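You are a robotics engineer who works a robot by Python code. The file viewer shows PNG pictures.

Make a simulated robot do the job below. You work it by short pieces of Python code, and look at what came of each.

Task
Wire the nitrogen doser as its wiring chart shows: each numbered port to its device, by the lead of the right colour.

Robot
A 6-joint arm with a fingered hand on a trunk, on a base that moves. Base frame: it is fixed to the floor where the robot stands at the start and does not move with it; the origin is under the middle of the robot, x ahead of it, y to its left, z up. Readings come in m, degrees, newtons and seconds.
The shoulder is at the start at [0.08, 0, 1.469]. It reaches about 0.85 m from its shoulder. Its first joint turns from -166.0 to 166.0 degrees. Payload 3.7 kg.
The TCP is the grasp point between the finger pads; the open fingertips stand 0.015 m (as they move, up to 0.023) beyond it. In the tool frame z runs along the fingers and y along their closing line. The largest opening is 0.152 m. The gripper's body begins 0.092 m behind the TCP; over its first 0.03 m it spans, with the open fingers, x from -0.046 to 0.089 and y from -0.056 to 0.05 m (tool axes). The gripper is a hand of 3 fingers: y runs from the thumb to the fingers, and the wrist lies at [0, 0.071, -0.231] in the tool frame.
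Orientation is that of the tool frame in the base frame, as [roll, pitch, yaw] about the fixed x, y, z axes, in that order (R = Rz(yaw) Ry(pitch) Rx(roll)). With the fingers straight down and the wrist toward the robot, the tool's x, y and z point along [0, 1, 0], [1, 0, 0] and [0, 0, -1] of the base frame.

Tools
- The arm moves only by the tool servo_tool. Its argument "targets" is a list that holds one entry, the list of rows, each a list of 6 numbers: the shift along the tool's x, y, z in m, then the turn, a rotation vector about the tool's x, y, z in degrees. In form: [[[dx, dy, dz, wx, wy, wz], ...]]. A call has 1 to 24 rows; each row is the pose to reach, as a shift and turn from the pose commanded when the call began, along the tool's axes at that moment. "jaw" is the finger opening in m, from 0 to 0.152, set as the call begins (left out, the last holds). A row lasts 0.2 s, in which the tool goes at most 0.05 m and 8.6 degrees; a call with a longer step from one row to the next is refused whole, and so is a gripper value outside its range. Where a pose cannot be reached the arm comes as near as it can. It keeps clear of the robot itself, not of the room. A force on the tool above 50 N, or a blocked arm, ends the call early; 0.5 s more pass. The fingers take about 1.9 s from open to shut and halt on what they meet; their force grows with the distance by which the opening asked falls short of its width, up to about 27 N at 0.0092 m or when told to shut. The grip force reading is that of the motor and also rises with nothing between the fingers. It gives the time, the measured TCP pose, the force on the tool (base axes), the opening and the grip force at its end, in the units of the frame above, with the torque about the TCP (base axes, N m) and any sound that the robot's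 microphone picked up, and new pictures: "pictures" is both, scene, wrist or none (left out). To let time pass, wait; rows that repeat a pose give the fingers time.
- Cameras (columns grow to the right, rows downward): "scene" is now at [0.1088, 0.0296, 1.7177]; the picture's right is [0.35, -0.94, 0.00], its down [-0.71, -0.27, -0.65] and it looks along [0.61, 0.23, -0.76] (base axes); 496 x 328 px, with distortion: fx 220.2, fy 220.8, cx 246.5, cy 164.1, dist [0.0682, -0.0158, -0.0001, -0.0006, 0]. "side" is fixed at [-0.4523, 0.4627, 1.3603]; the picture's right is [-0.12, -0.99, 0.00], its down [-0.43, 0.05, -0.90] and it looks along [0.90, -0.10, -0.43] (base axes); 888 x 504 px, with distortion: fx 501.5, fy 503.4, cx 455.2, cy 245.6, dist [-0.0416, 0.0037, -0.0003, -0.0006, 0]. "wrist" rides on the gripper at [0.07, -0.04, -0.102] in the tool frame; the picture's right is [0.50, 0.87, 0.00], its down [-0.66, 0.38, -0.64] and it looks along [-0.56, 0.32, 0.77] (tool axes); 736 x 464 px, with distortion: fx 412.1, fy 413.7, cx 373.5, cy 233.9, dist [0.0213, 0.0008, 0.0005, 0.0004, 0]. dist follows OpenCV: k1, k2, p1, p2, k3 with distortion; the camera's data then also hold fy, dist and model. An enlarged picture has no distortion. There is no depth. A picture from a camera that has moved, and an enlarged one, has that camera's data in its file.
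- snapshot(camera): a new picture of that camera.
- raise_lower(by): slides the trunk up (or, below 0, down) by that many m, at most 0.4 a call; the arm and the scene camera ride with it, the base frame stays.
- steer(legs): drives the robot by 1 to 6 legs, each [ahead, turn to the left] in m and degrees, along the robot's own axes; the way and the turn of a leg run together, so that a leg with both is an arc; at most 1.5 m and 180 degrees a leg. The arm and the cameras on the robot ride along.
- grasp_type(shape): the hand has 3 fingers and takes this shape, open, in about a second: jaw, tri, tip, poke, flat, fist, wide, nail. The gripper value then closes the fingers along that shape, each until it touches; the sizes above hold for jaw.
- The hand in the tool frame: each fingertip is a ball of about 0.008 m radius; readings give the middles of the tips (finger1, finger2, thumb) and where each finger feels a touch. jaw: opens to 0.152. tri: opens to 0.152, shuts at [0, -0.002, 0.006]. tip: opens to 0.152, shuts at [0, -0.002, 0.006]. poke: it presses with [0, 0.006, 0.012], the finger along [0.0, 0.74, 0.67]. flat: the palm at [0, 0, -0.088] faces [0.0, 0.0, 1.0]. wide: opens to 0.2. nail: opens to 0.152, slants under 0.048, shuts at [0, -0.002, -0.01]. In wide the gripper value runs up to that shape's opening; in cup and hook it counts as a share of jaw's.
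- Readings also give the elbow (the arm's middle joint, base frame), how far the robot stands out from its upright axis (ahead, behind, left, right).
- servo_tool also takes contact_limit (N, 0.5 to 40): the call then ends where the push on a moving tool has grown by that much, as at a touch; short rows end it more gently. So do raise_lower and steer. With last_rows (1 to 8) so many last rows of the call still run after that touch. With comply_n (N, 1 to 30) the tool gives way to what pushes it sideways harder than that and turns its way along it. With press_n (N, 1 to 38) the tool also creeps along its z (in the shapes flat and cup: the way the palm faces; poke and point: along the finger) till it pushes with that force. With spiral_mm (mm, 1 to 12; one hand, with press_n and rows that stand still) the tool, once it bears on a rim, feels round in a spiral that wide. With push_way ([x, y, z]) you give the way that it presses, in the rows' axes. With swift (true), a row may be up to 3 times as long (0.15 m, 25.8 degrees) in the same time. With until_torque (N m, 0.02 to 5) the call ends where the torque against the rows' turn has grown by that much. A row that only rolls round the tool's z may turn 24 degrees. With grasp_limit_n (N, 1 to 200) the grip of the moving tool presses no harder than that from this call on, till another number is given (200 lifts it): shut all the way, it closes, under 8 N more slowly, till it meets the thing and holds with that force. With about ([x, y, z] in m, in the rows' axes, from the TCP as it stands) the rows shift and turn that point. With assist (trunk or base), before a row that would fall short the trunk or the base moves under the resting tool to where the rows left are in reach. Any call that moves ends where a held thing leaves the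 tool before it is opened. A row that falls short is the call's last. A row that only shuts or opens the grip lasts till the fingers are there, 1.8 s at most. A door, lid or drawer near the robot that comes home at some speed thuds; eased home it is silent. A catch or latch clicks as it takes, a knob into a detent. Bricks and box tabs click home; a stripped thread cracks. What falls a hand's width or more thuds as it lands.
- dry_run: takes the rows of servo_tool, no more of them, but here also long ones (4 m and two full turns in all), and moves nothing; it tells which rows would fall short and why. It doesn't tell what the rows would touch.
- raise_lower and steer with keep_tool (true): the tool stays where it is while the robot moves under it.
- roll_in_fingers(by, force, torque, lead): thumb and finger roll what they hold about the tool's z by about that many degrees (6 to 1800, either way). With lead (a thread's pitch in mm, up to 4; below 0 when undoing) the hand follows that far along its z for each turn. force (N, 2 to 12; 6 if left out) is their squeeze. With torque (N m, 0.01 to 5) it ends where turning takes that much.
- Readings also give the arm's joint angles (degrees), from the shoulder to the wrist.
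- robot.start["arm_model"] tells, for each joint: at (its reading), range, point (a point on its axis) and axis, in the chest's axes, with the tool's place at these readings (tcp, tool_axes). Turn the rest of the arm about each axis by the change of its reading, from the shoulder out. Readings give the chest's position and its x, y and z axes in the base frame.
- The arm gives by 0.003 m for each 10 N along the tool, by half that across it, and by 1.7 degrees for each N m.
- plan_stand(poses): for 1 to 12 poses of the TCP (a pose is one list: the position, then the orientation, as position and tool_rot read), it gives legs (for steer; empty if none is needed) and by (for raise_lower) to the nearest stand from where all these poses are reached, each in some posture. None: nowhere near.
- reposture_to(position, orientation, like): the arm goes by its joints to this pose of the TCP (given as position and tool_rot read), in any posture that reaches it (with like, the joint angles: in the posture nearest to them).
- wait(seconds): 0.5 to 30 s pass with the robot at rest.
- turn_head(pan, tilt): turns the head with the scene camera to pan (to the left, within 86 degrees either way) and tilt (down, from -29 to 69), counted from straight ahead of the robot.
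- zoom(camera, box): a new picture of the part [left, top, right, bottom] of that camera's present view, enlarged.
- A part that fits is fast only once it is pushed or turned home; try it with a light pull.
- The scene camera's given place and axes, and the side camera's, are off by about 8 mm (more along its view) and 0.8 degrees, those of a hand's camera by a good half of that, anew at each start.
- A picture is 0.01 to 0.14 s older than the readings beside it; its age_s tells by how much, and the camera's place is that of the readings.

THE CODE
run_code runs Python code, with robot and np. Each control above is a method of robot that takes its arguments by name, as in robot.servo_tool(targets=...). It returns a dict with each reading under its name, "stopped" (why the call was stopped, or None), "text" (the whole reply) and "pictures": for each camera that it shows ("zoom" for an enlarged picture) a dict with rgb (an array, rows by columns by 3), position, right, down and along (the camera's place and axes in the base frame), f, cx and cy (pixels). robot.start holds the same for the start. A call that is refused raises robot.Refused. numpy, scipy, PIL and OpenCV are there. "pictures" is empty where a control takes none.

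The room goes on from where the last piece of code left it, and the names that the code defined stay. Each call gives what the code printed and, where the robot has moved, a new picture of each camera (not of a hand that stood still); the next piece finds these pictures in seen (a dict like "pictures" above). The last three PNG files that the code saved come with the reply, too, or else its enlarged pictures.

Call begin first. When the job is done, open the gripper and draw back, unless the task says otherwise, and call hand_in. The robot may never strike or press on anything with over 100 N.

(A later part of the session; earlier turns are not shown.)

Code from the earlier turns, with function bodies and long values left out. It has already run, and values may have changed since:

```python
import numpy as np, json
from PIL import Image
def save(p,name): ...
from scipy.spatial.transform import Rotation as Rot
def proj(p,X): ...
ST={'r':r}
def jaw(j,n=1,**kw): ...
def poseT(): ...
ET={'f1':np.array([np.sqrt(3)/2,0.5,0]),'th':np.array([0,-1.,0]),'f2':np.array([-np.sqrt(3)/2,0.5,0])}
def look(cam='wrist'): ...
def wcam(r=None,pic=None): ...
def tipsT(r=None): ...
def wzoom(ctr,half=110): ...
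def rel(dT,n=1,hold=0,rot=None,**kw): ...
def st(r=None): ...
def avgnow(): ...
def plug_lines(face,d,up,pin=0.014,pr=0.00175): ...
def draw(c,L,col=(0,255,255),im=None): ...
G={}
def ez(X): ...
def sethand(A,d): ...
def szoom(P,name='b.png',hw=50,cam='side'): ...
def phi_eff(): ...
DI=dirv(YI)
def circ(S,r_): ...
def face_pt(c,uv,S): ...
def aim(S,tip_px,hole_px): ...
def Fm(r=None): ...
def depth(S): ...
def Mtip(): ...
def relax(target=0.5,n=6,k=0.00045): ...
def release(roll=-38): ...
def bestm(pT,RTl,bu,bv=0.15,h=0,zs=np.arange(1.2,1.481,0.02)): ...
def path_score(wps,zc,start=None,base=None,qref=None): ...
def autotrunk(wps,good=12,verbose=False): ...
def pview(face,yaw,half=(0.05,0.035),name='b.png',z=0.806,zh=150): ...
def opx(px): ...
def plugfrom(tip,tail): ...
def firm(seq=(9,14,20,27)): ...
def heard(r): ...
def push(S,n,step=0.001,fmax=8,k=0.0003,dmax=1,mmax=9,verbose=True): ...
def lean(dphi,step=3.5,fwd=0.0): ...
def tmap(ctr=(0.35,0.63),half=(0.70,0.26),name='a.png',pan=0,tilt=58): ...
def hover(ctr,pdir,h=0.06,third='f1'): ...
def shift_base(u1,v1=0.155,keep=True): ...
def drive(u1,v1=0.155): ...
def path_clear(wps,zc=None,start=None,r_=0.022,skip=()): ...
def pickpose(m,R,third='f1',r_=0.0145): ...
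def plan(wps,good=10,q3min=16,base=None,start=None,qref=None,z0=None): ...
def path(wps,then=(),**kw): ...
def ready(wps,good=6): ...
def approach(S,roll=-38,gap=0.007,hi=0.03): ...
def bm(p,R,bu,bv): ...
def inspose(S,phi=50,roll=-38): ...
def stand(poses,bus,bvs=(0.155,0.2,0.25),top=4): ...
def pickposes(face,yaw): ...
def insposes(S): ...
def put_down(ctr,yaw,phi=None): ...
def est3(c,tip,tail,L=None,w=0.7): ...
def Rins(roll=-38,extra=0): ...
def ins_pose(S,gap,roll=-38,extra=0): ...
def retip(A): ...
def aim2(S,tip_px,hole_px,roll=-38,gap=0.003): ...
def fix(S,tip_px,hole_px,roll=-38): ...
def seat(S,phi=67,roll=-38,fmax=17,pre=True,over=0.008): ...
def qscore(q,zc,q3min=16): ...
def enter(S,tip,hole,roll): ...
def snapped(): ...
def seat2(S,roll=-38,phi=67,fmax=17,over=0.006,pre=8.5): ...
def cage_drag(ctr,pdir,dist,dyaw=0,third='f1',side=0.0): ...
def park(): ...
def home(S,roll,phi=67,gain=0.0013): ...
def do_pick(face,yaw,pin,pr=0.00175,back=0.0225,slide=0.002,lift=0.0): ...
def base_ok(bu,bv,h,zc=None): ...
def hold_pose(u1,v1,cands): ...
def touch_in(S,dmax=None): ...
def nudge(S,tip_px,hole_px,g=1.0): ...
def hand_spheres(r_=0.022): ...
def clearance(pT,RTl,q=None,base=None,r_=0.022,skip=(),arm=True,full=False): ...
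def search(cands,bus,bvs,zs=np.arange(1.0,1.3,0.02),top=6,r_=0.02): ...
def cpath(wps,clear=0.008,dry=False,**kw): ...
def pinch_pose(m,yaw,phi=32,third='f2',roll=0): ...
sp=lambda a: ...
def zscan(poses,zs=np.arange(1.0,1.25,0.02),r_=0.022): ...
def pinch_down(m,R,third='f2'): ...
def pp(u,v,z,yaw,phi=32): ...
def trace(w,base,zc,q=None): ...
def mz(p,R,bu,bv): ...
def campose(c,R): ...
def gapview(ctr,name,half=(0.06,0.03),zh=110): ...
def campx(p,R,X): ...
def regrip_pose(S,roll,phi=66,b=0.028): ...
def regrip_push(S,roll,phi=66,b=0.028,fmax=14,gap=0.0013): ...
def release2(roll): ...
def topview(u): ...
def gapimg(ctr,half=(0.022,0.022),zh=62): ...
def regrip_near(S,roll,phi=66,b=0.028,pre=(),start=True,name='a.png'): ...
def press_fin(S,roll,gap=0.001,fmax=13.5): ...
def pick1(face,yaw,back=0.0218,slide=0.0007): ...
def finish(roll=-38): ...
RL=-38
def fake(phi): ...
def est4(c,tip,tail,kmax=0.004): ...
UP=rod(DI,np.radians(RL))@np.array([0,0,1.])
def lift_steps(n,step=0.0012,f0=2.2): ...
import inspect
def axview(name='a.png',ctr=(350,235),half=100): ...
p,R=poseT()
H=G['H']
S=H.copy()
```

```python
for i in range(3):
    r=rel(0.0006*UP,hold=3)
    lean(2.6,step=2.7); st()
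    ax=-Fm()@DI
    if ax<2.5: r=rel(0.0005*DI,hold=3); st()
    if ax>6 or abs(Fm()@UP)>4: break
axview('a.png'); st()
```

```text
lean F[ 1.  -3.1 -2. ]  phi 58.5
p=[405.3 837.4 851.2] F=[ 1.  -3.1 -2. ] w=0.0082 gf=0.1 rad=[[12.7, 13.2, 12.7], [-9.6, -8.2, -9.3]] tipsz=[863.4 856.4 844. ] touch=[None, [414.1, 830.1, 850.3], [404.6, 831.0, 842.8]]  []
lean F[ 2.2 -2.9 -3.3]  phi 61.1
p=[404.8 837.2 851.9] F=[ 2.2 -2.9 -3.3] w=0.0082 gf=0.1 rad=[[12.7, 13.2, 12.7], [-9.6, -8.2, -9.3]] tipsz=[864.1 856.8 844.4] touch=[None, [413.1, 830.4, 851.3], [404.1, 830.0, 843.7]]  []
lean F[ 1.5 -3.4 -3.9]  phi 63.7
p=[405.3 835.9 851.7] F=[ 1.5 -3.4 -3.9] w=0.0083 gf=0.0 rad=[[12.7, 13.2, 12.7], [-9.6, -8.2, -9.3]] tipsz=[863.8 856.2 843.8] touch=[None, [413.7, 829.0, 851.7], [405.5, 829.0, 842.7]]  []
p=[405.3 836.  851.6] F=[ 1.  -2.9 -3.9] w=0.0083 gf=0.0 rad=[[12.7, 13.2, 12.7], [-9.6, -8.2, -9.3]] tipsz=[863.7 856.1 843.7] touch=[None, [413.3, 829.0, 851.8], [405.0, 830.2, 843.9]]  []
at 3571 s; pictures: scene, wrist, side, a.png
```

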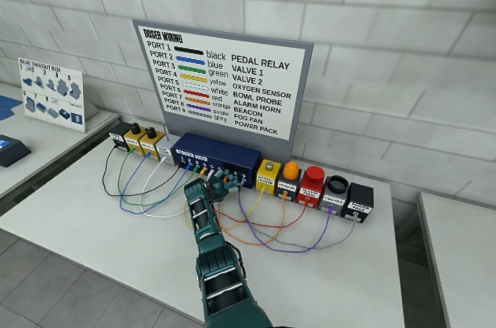

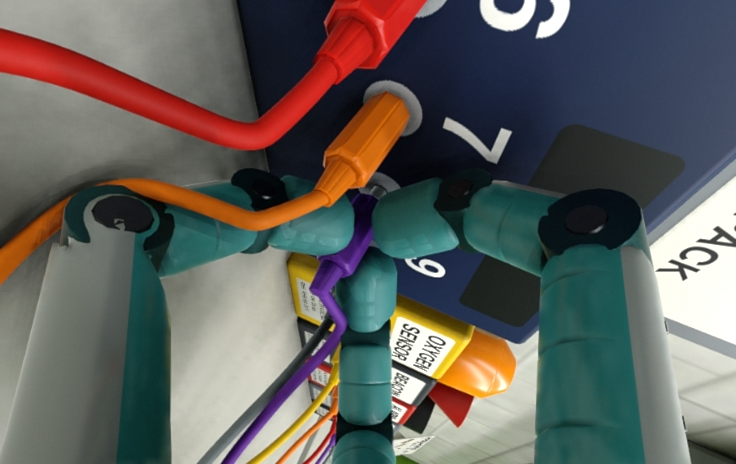

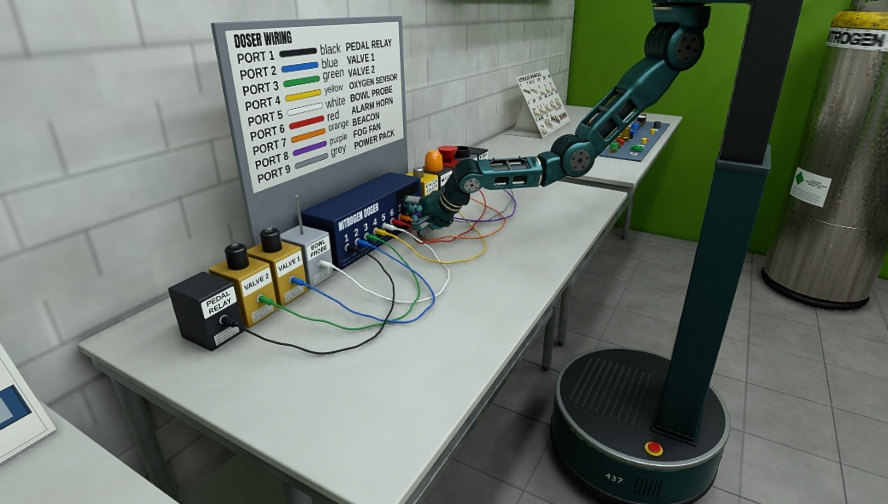

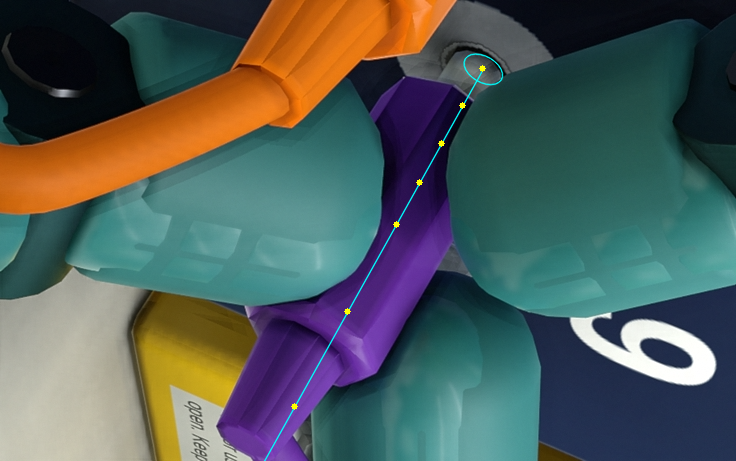

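```python
r=rel(-0.0005*UP,hold=3); st()
r=jaw(0.004,n=5,grasp_limit_n=27); st()
axview('a.png'); st()
```

```text
p=[405.3 836.  851.7] F=[ 1.4 -3.7 -3.9] w=0.0083 gf=0.1 rad=[[12.7, 13.2, 12.7], [-9.6, -8.2, -9.3]] tipsz=[863.8 856.2 843.8] touch=[None, [413.9, 829.8, 850.3], [405.4, 829.1, 842.5]]  []
p=[404.3 837.  853.3] F=[ 1.2 -3.4  0.1] w=0.007 gf=8.4 rad=[[5.1, 13.2, 14.4], [-14.3, -8.2, -8.4]] tipsz=[862.1 857.7 843.4] touch=[[402.5, 830.4, 855.5], [413.0, 828.9, 852.1], [404.1, 830.5, 844.7]]  []
p=[404.2 837.  853.3] F=[ 0.8 -4.2  0. ] w=0.0066 gf=8.2 rad=[[5.1, 13.2, 14.4], [-14.3, -8.2, -8.4]] tipsz=[862.1 857.7 843.4] touch=[[402.5, 830.3, 854.4], [413.5, 829.4, 852.2], [403.5, 831.1, 844.6]]  []
at 3574 s; pictures: scene, wrist, side, a.png
```

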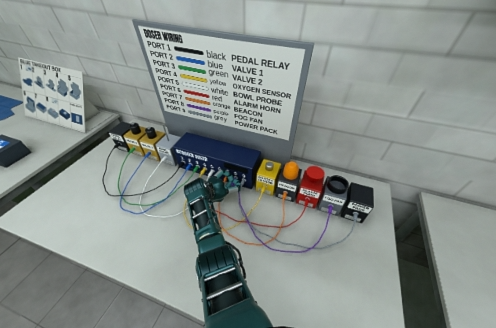

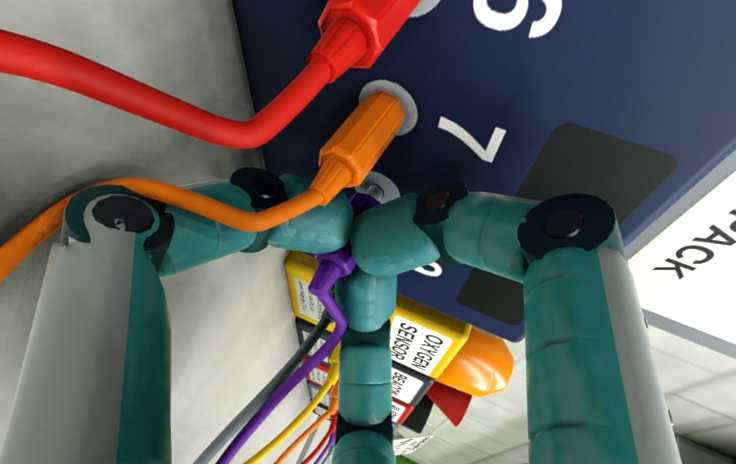

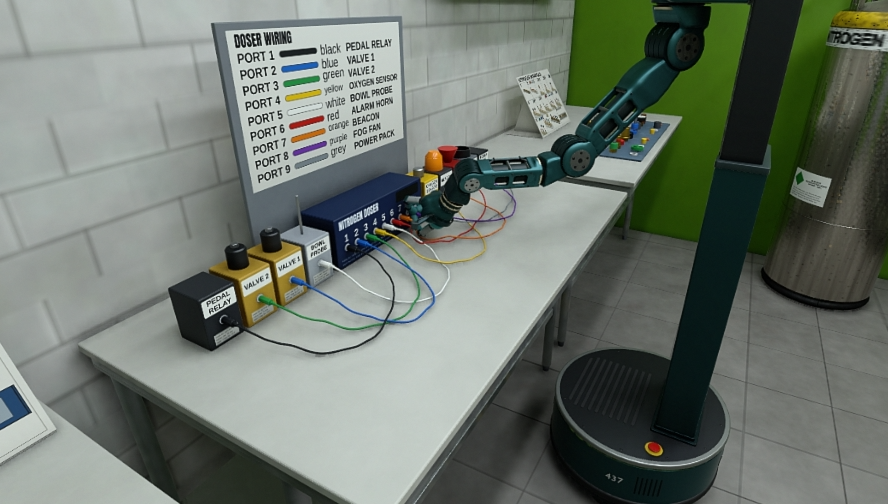

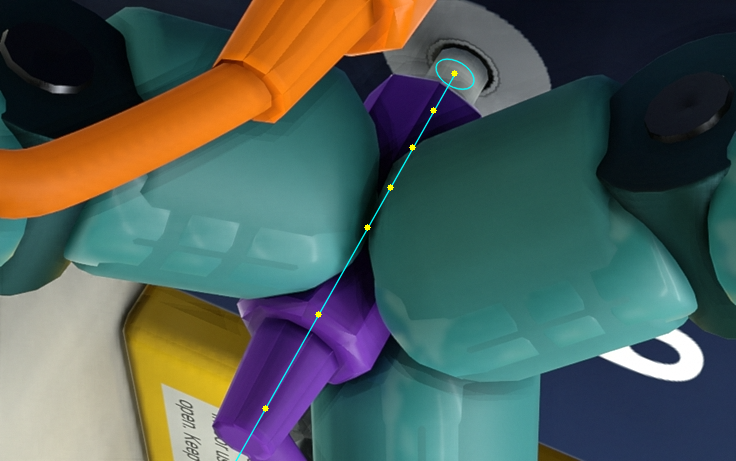

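```python
p,R=poseT(); sethand(R.T@(H+0.002*DI-p),R.T@DI)
res=push(S,12,fmax=14.5,mmax=0.25,k=0.00012,dmax=0.016); st()
axview('a.png')
```

```text
d2.2 F[ 0.9 -5.1 -0.1] M0.06  | d2.8 F[ 0.6 -6.4 -0.2] M0.09  | d3.2 F[ 0.8 -6.6  0.4] M0.03  | d3.9 F[ 0.8 -7.2  0.1] M0.04  | d5.2 F[ 1.1 -7.8  0.2] M0.05  | d5.5 F[ 0.6 -8.8  0.1] M0.06  | d5.5 F[ 0.8 -8.9  0.3] M0.06  | d6.1 F[ 1.  -8.5 -0.2] M0.06  | d8.0 F[ 1.2 -8.5 -0.3] M0.04  | d9.3 F[ 0.9 -9.2  0.2] M0.03  | d9.4 F[ 0.8 -9.6  0.3] M0.03  | d10.8 F[ 0.7 -9.2  0. ] M0.08 
push -> None
p=[404.4 845.9 852.7] F=[ 0.7 -9.2  0. ] w=0.0066 gf=7.9 rad=[[4.6, 14.9, 14.4], [-14.7, -8.7, -8.4]] tipsz=[860.6 858.2 842.8] touch=[[404.8, 839.0, 853.4], [413.8, 839.5, 851.4], [404.2, 839.9, 843.8]]  []
at 3586 s; pictures: scene, wrist, side, a.png
```

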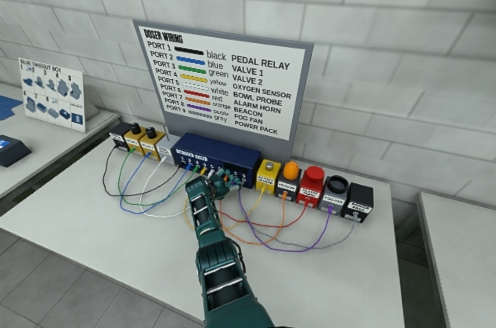

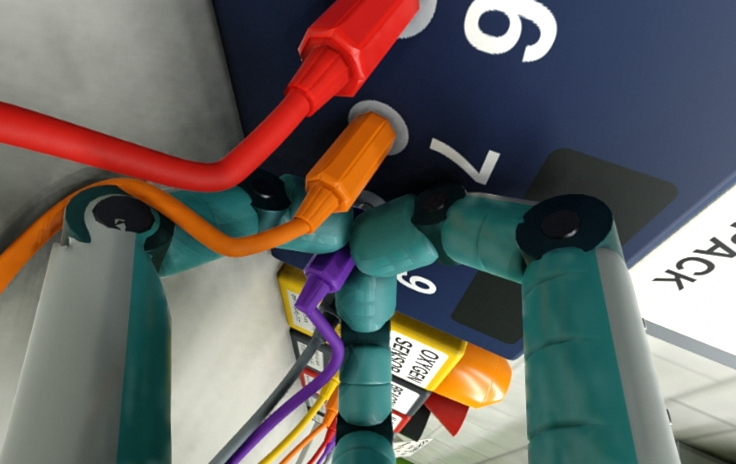

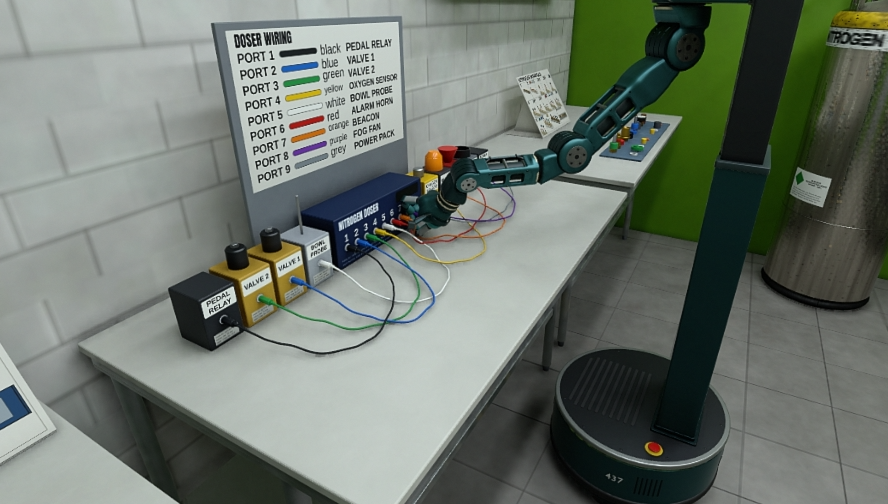

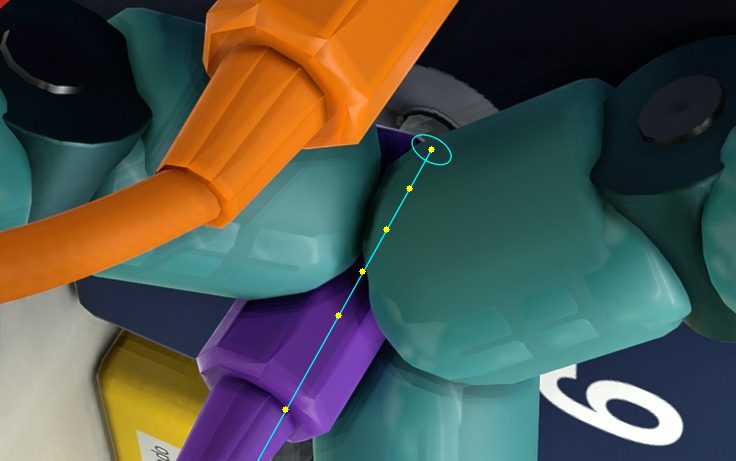

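```python
zp=wzoom((365,205),50); save(zp,'a.png')
c=szoom(H,'b.png',hw=42,cam='scene')
print(tipsT(ST['r'])*1000)
```

```text
[[397.3596 834.6811 860.5728]
 [416.3635 834.7822 858.2298]
 [396.4524 835.0384 842.8499]]
at 3586 s; pictures: a.png, b.png
```

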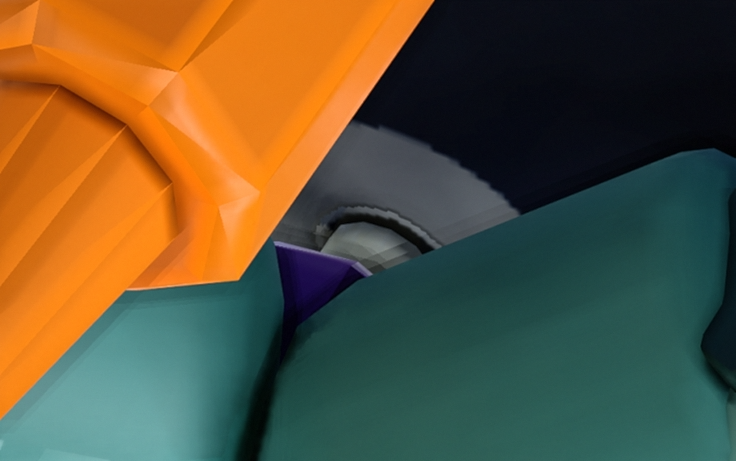

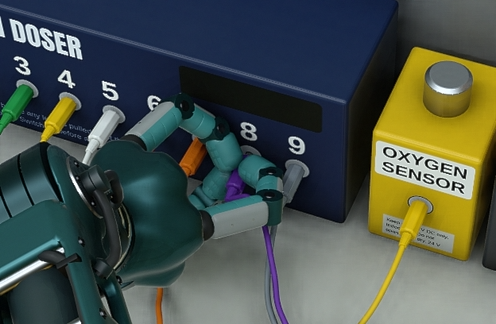

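```python
r=look(); zp=wzoom((365,205),50); cz=wcam(pic=zp); st()
save(zp,'a.png')
im=draw(cz,[circ(H,0.009),circ(H,0.0033),circ(H,0.00275)],(255,0,255))
for g,col in ((0.003,(255,0,0)),(0.005,(0,255,0)),(0.007,(0,255,255))):
    im=draw(cz,plug_lines(H-g*DI,DI,UP,0.009,0.00275)[:1],col,im)
Image.fromarray(im).save('b.png'); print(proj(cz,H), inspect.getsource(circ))
```

```text
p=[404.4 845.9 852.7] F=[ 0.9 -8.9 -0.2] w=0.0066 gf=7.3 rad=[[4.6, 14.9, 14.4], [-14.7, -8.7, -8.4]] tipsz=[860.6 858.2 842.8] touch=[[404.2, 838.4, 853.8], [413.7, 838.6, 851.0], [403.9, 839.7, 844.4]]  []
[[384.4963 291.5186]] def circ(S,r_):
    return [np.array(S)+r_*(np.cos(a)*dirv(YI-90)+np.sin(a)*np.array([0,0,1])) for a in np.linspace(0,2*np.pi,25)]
at 3586 s; pictures: scene, wrist, side, a.png, b.png
```

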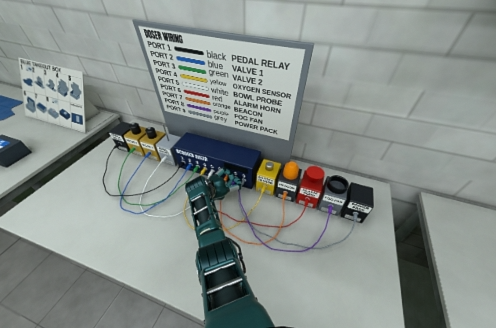

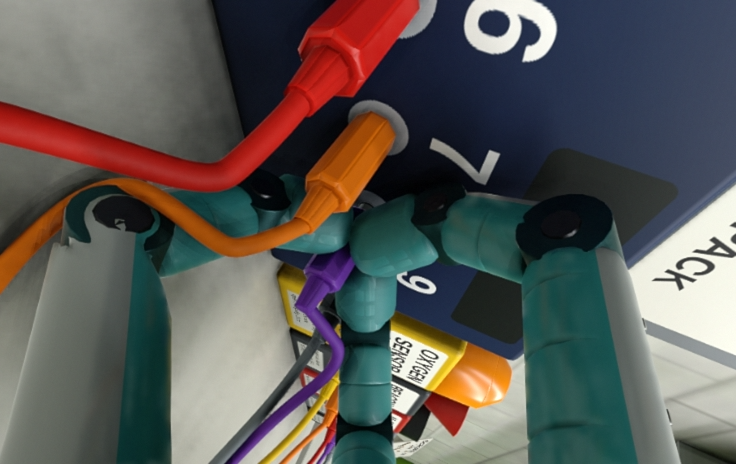

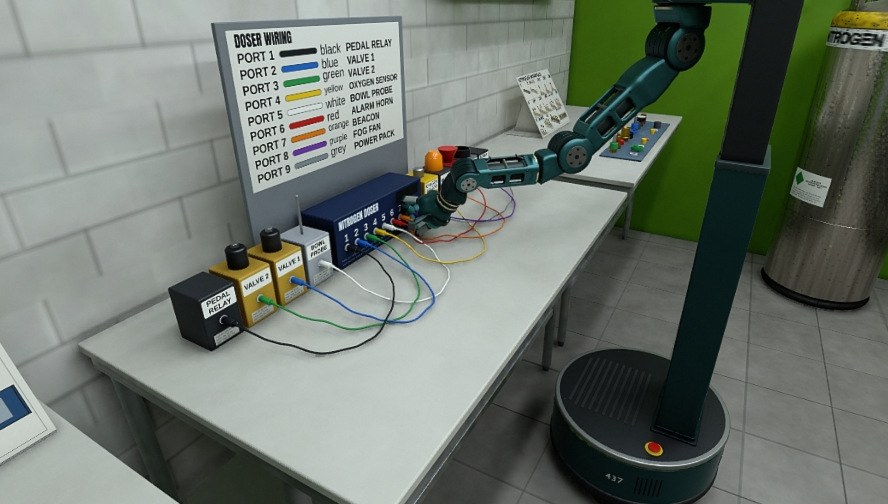

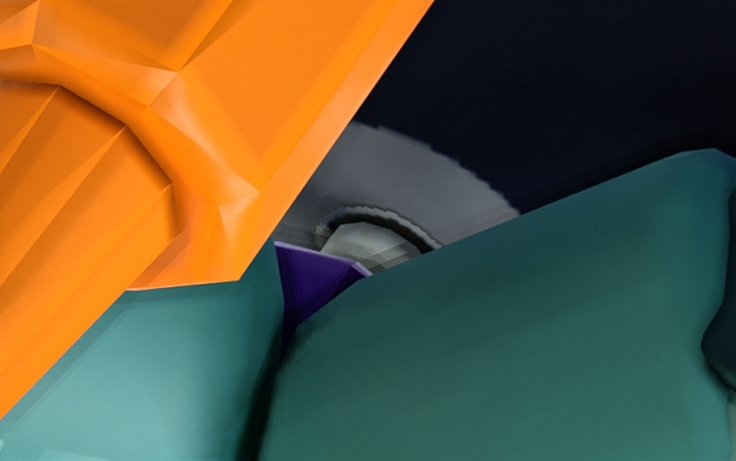

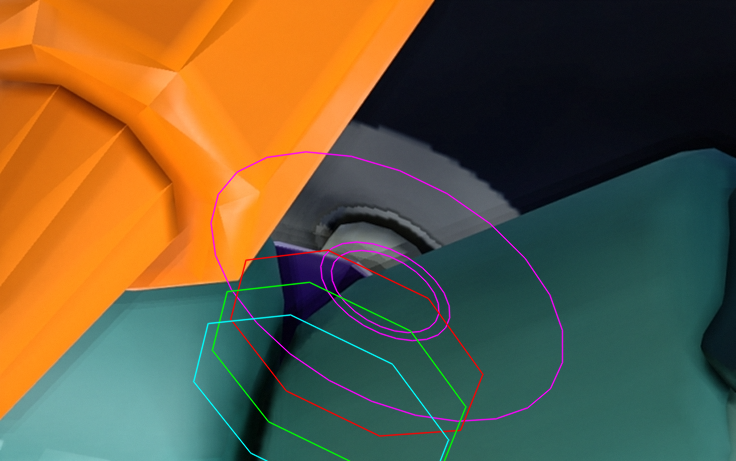

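```python
relax(target=1.5)
st()
r=jaw(0.012,n=4); st()
axview('a.png')
p,R=avgnow(); pg,Rg=regrip_pose(H,RL); print(p*1000,pg*1000,Rot.from_matrix(Rg@R.T).as_rotvec(degrees=True))
```

```text
relaxed F [ 0.  -1.2 -0. ] M [-0.04 -0.03  0.03] d 8.9
p=[404.4 843.9 852.5] F=[ 0.  -1.2 -0. ] w=0.0066 gf=3.0 rad=[[7.9, 14.5, 13.5], [-11.9, -7.2, -8.7]] tipsz=[862.4 857.1 843.7] touch=[None, [413.1, 835.4, 851.2], [404.1, 837.9, 844.3]]  []
p=[403.2 843.9 853.6] F=[ 0.5 -2.3 -0.4] w=0.0128 gf=0.1 rad=[[13.9, 15.7, 15.2], [-9.9, -10.0, -10.1]] tipsz=[866.9 858.9 843.6] touch=[[379.9, 854.8, 884.2], [411.1, 835.2, 852.6], [402.4, 836.7, 844.1]]  []
[404.0982 842.847  853.6726] [406.0031 838.4788 851.7844] [1.4944 0.0463 1.3007]
at 3592 s; pictures: scene, wrist, side, a.png
```

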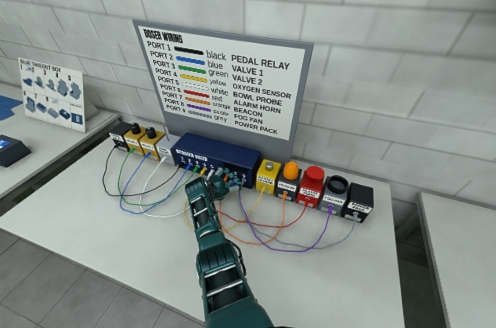

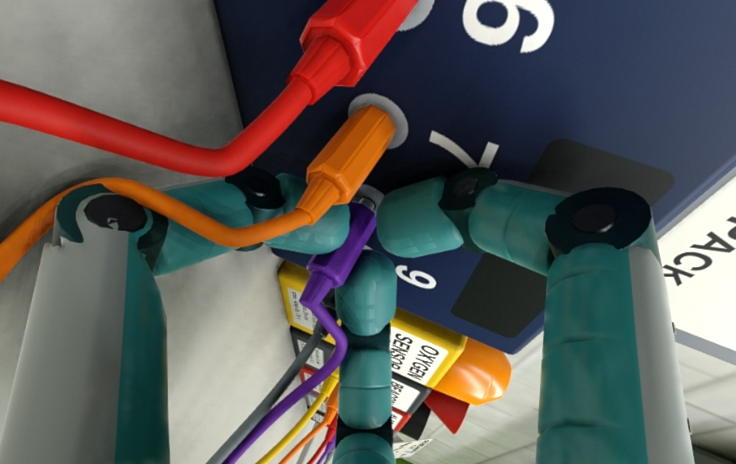

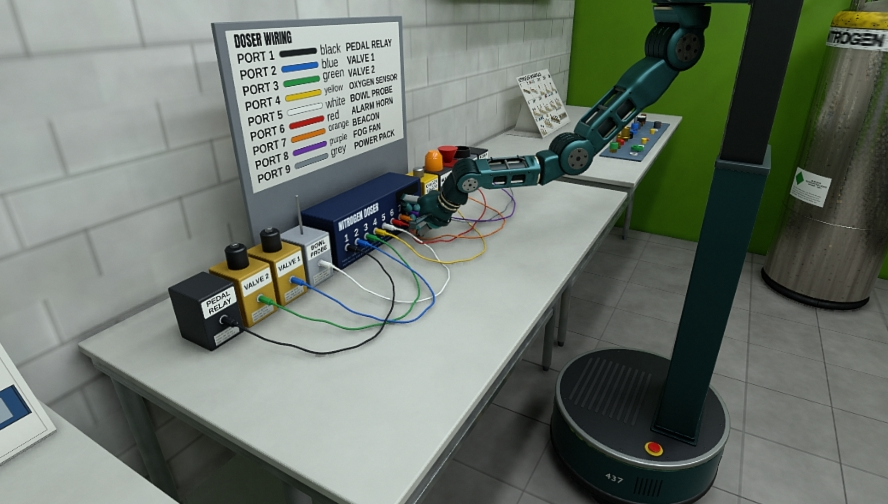

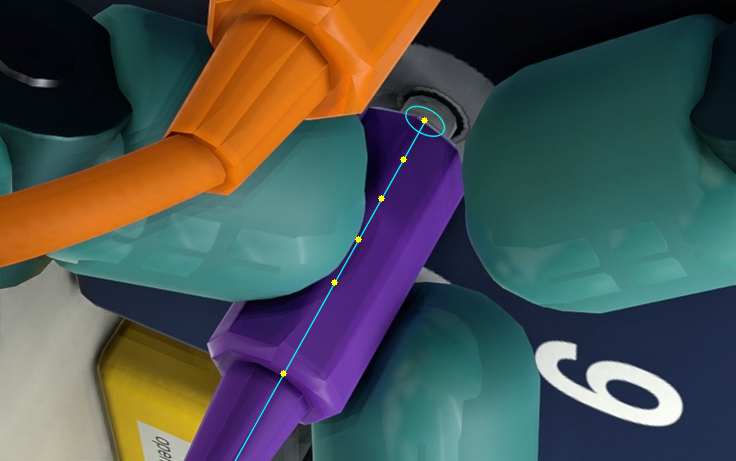

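```python
r=rel(-0.0015*UP-0.001*DI,n=2,hold=2,jaw=0.016); st()
axview('a.png'); st()
```

```text
p=[405.1 840.8 852.7] F=[ 0.4 -3.6 -0.7] w=0.0167 gf=0.0 rad=[[16.0, 15.8, 15.6], [-9.9, -10.9, -10.5]] tipsz=[867.3 859.7 842.3] touch=[[379.4, 852.7, 885.7], [413.6, 828.9, 851.9], [403.7, 828.6, 844.2]]  []
p=[405.1 840.6 852.8] F=[ 0.6 -3.8  0.4] w=0.0161 gf=0.2 rad=[[17.4, 16.0, 15.9], [-10.2, -10.2, -10.0]] tipsz=[867.9 859.2 842.1] touch=[[379.3, 852.9, 884.3], None, [403.6, 828.5, 843.9]]  []
at 3595 s; pictures: scene, wrist, side, a.png
```

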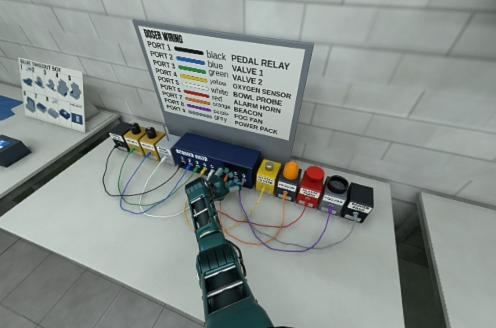

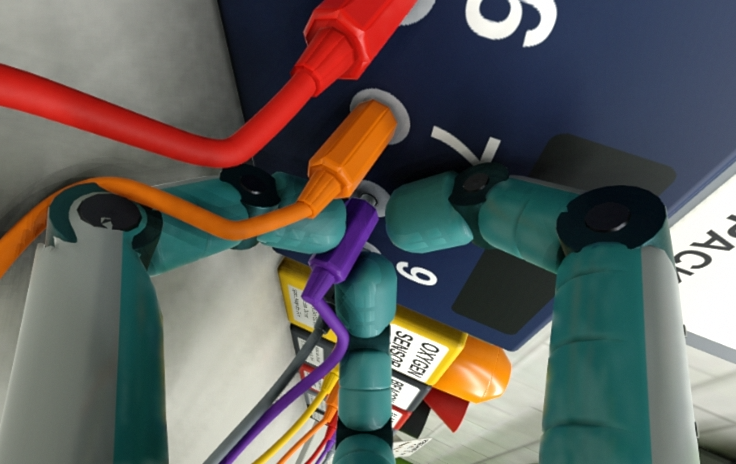

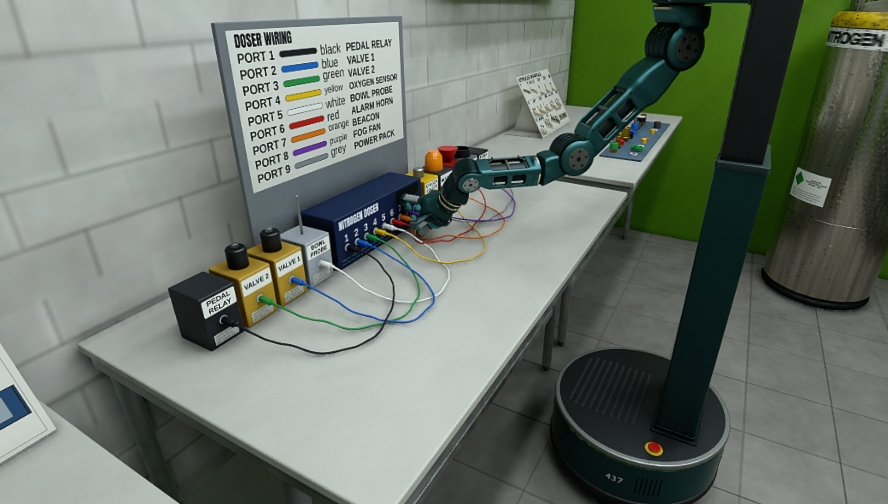

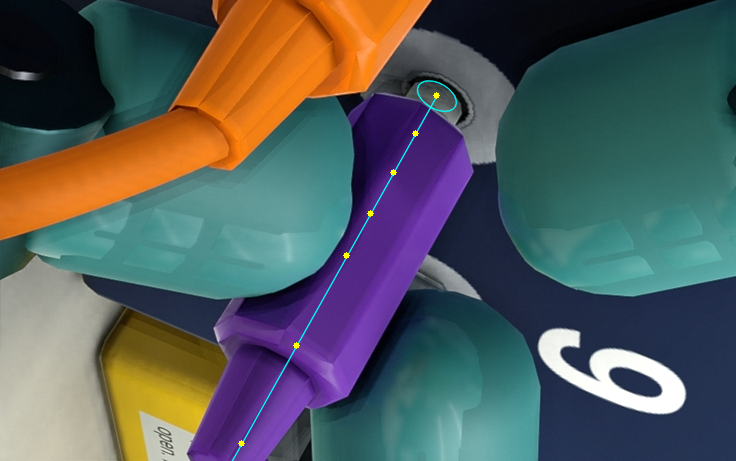

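```python
r=rel(-0.0012*UP-0.003*DI,n=3,hold=2); st()
axview('a.png'); st()
p,R=avgnow(); pg,Rg=regrip_pose(H,RL,b=0.031); print(p*1000,pg*1000,Rot.from_matrix(Rg@R.T).as_rotvec(degrees=True))
```

```text
p=[406.4 840.8 851.8] F=[-0.7 -0.5  1.9] w=0.0162 gf=0.2 rad=[[17.8, 16.0, 15.9], [-8.7, -10.2, -10.0]] tipsz=[867.6 858.2 841.2] touch=[None, [413.7, 827.5, 852.9], [403.3, 828.6, 845.2]]  []
p=[406.5 840.8 851.6] F=[-0.6 -0.1  1.9] w=0.0162 gf=0.0 rad=[[17.4, 16.0, 16.5], [-10.1, -10.2, -9.7]] tipsz=[867.1 858.  840.1] touch=[None, None, [403.2, 828.3, 844.8]]  []
Traceback (most recent call last):
  File "code355", line 3, in <module>
    p,R=avgnow(); pg,Rg=regrip_pose(H,RL,b=0.031); print(p*1000,pg*1000,Rot.from_matrix(Rg@R.T).as_rotvec(degrees=True))
                        ~~~~~~~~~~~^^^^^^^^^^^^^^
  File "code272", line 3, in regrip_pose
    R=Rr(YI,phi,roll); return np.array(S)-b*DI-R@mid_n(0.0135),R
  File "code47", line 1, in Rr
    def Rr(yaw,phi,roll=0,third='f1'): return rod(dirv(yaw),np.radians(roll))@Rg(yaw,phi,third)
                                                                              ~~^^^^^^^^^^^^^^^
TypeError: 'numpy.ndarray' object is not callable
at 3596 s; pictures: scene, wrist, side, a.png
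```

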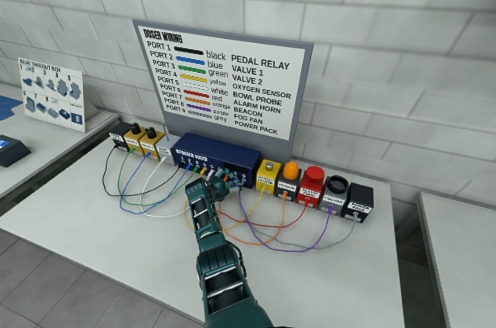

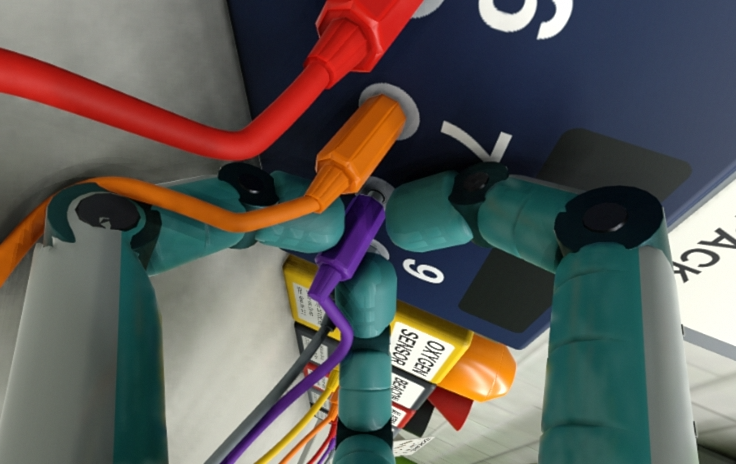

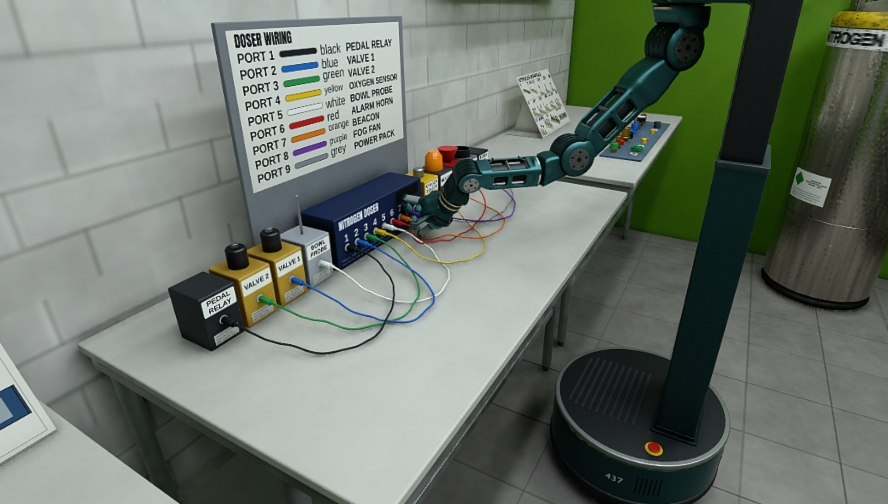

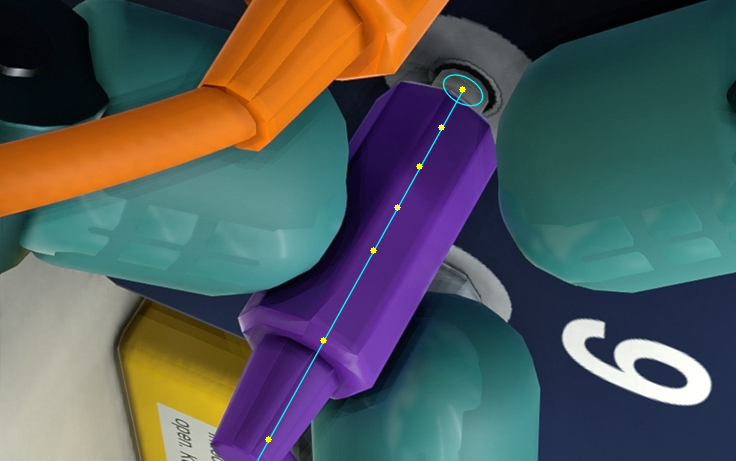

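```python
import linecache
Rchk=Rg.copy()
hits=[]
for k,v in list(linecache.cache.items()):
    if k.startswith('code') and len(v)>2:
        for i,l in enumerate(v[2]):
            if l.startswith('def Rg('): hits.append((k,i,''.join(v[2][i:i+8])))
for h in hits: print(h[0],h[1]); print(h[2])
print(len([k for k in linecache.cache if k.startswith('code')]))
print(ST['r']['text'])
```

```text
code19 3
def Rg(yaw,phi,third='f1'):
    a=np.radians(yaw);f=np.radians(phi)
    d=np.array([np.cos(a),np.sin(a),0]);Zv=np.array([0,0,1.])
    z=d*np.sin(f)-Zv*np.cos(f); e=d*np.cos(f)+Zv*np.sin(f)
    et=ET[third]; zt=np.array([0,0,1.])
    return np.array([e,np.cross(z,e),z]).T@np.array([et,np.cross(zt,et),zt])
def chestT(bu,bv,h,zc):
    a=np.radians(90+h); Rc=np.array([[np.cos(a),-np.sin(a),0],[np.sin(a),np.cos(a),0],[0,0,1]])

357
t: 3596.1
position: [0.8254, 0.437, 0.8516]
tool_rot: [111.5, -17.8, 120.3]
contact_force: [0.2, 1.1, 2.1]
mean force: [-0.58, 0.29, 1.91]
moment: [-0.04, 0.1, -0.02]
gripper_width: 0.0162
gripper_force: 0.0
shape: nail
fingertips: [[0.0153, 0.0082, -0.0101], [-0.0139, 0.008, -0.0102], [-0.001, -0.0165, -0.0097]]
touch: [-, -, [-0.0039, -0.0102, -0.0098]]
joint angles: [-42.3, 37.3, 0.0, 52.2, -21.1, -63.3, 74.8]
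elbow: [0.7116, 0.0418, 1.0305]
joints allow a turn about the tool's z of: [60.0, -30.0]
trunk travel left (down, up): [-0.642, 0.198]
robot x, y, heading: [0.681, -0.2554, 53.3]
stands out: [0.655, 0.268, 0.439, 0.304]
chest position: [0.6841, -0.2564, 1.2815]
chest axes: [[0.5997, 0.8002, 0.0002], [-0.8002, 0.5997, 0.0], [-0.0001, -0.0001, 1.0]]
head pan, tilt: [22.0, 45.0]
at 3596 s; pictures: none, as the robot has not moved
```

```python
def Rg(yaw,phi,third='f1'):
    a=np.radians(yaw);f=np.radians(phi)
    d=np.array([np.cos(a),np.sin(a),0]);Zv=np.array([0,0,1.])
    z=d*np.sin(f)-Zv*np.cos(f); e=d*np.cos(f)+Zv*np.sin(f)
    et=ET[third]; zt=np.array([0,0,1.])
    return np.array([e,np.cross(z,e),z]).T@np.array([et,np.cross(zt,et),zt])
print(np.abs(regrip_pose(H,RL)[1]-Rchk).max())
r=rel(-0.003*DI,n=3,hold=2); st()
axview('a.png'); st()
p,R=avgnow(); pq,Rq=regrip_pose(H,RL,b=0.031); print(p*1000,pq*1000,Rot.from_matrix(Rq@R.T).as_rotvec(degrees=True))
G['cs']=szoom(H,'b.png',hw=74)
```

```text
0.0
p=[406.4 837.2 852.5] F=[-0.2  0.6  1.7] w=0.0162 gf=0.0 rad=[[16.1, 16.0, 16.5], [-9.0, -10.2, -9.7]] tipsz=[866.7 858.9 841. ] touch=[None, None, [404.3, 825.4, 846.1]]  []
p=[406.3 836.9 852.5] F=[-0.   0.2  1.2] w=0.0156 gf=0.1 rad=[[16.1, 16.0, 16.3], [-9.0, -10.2, -8.9]] tipsz=[866.7 858.9 841.2] touch=[None, None, [404.9, 825.9, 845.0]]  []
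[406.3622 836.9426 852.1773] [406.0214 835.4789 851.7844] [1.7284 0.1078 1.5313]
at 3598 s; pictures: scene, wrist, side, a.png, b.png
```

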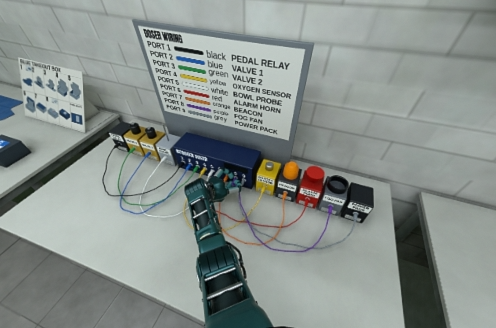

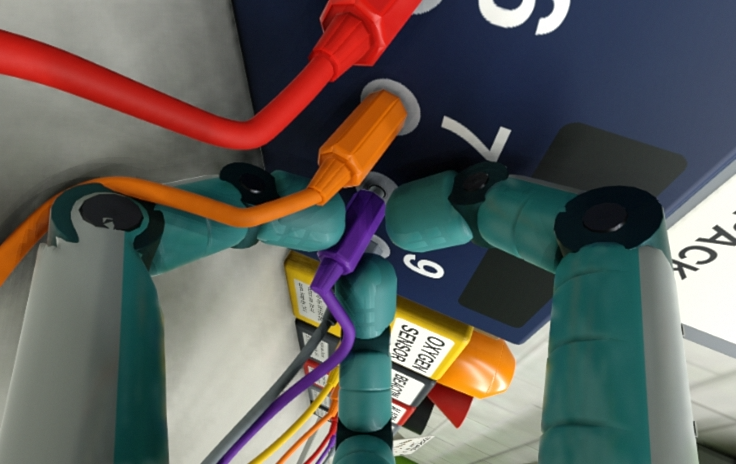

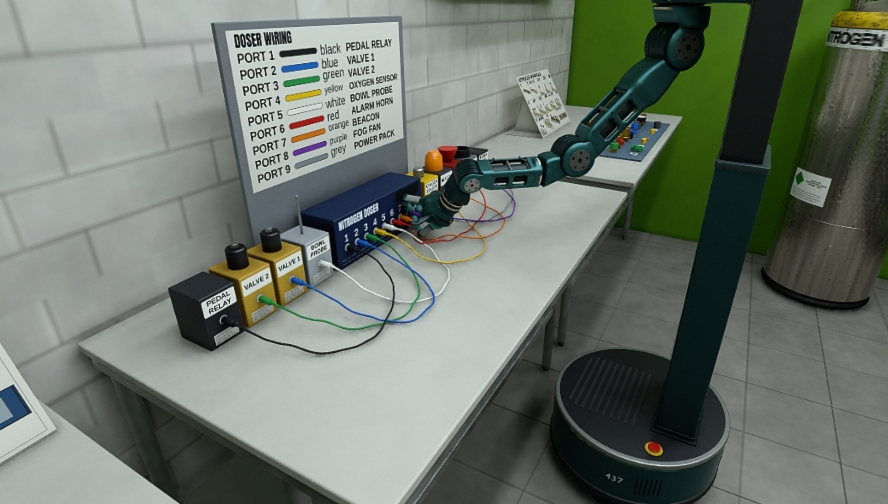

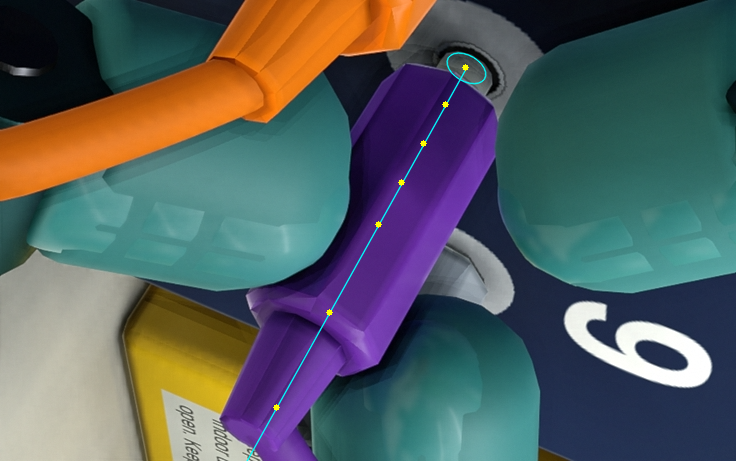

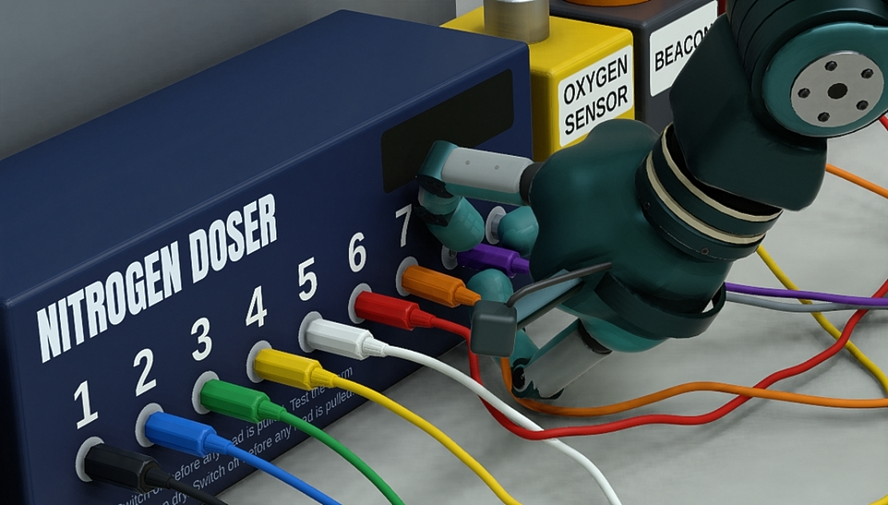

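```python
r=rel(0.0007*DI,hold=1)
r=jaw(0.004,n=6,grasp_limit_n=27); st()
axview('a.png'); st()
```

```text
p=[405.  838.3 852.2] F=[ 0.2 -0.6  0.5] w=0.0079 gf=10.1 rad=[[5.2, 14.4, 15.0], [-14.9, -8.4, -10.2]] tipsz=[861.1 857.9 842.3] touch=[[402.2, 829.9, 853.9], [412.2, 831.4, 850.1], [404.0, 829.9, 843.4]]  []
p=[405.2 838.3 852.2] F=[-0.3 -1.9 -0.2] w=0.0077 gf=11.7 rad=[[5.2, 14.4, 15.0], [-14.9, -8.4, -10.2]] tipsz=[861.1 857.9 842.3] touch=[[403.1, 830.0, 853.2], [413.2, 831.6, 850.3], [404.2, 829.6, 844.2]]  []
at 3601 s; pictures: scene, wrist, side, a.png
```

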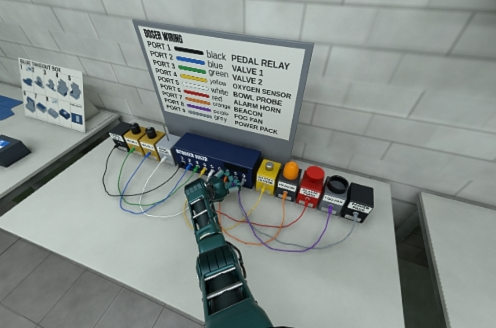

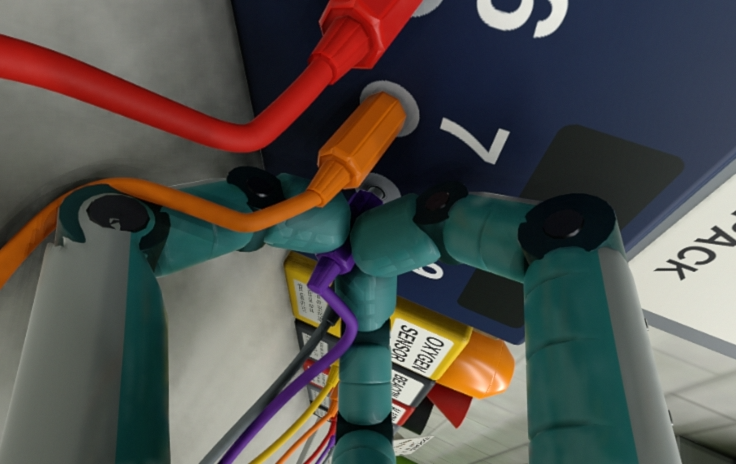

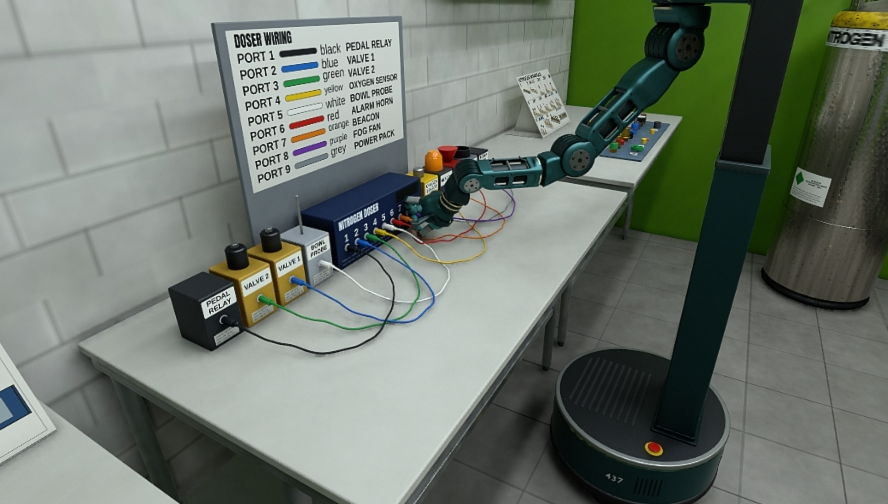

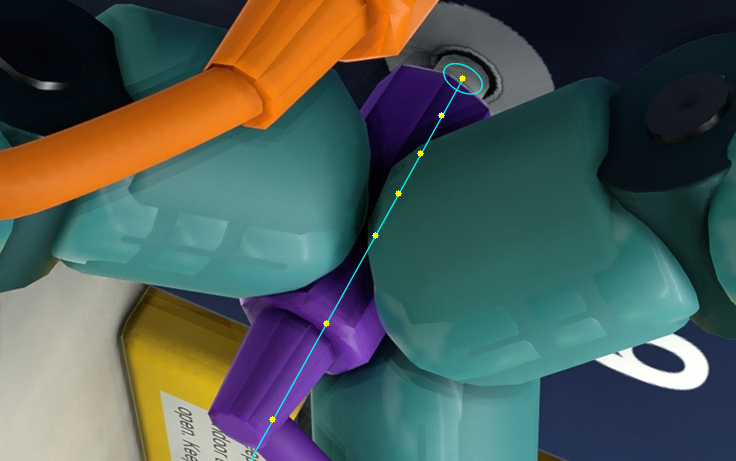

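```python
p,R=poseT(); sethand(R.T@(H+0.004*DI-p),R.T@DI); G['back']=0.020
res=push(S,12,fmax=14.5,mmax=0.25,k=0.00012,dmax=0.0105); st()
axview('a.png')
```

```text
d3.8 F[-0.4 -2.8  0.1] M0.04  | d3.9 F[-0.  -4.6  0.1] M0.06  | d4.3 F[-0.3 -6.3 -0. ] M0.08  | d4.3 F[ 0.2 -6.7  0.1] M0.05  | d4.7 F[ 0.1 -8.4  0.2] M0.05  | d4.9 F[ 1.  -9.4  0.1] M0.11  | d5.5 F[ -0.1 -10.    0.7] M0.12  | d6.5 F[ -0.  -11.1  -0.4] M0.07  | d6.0 F[  0.1 -11.6   0. ] M0.08  | d7.6 F[  0.2 -11.5  -0.2] M0.08  | d8.5 F[  0.6 -11.5   0.7] M0.10  | d10.4 F[  0.2 -11.5   0.5] M0.15 
push -> None
p=[404.8 844.7 852.7] F=[  0.2 -11.5   0.5] w=0.0075 gf=10.3 rad=[[2.0, 15.0, 14.4], [-16.8, -9.2, -9.2]] tipsz=[860.1 857.9 843.3] touch=[[403.2, 832.3, 852.1], [412.0, 838.9, 851.0], [404.9, 838.0, 844.0]]  []
at 3612 s; pictures: scene, wrist, side, a.png
```

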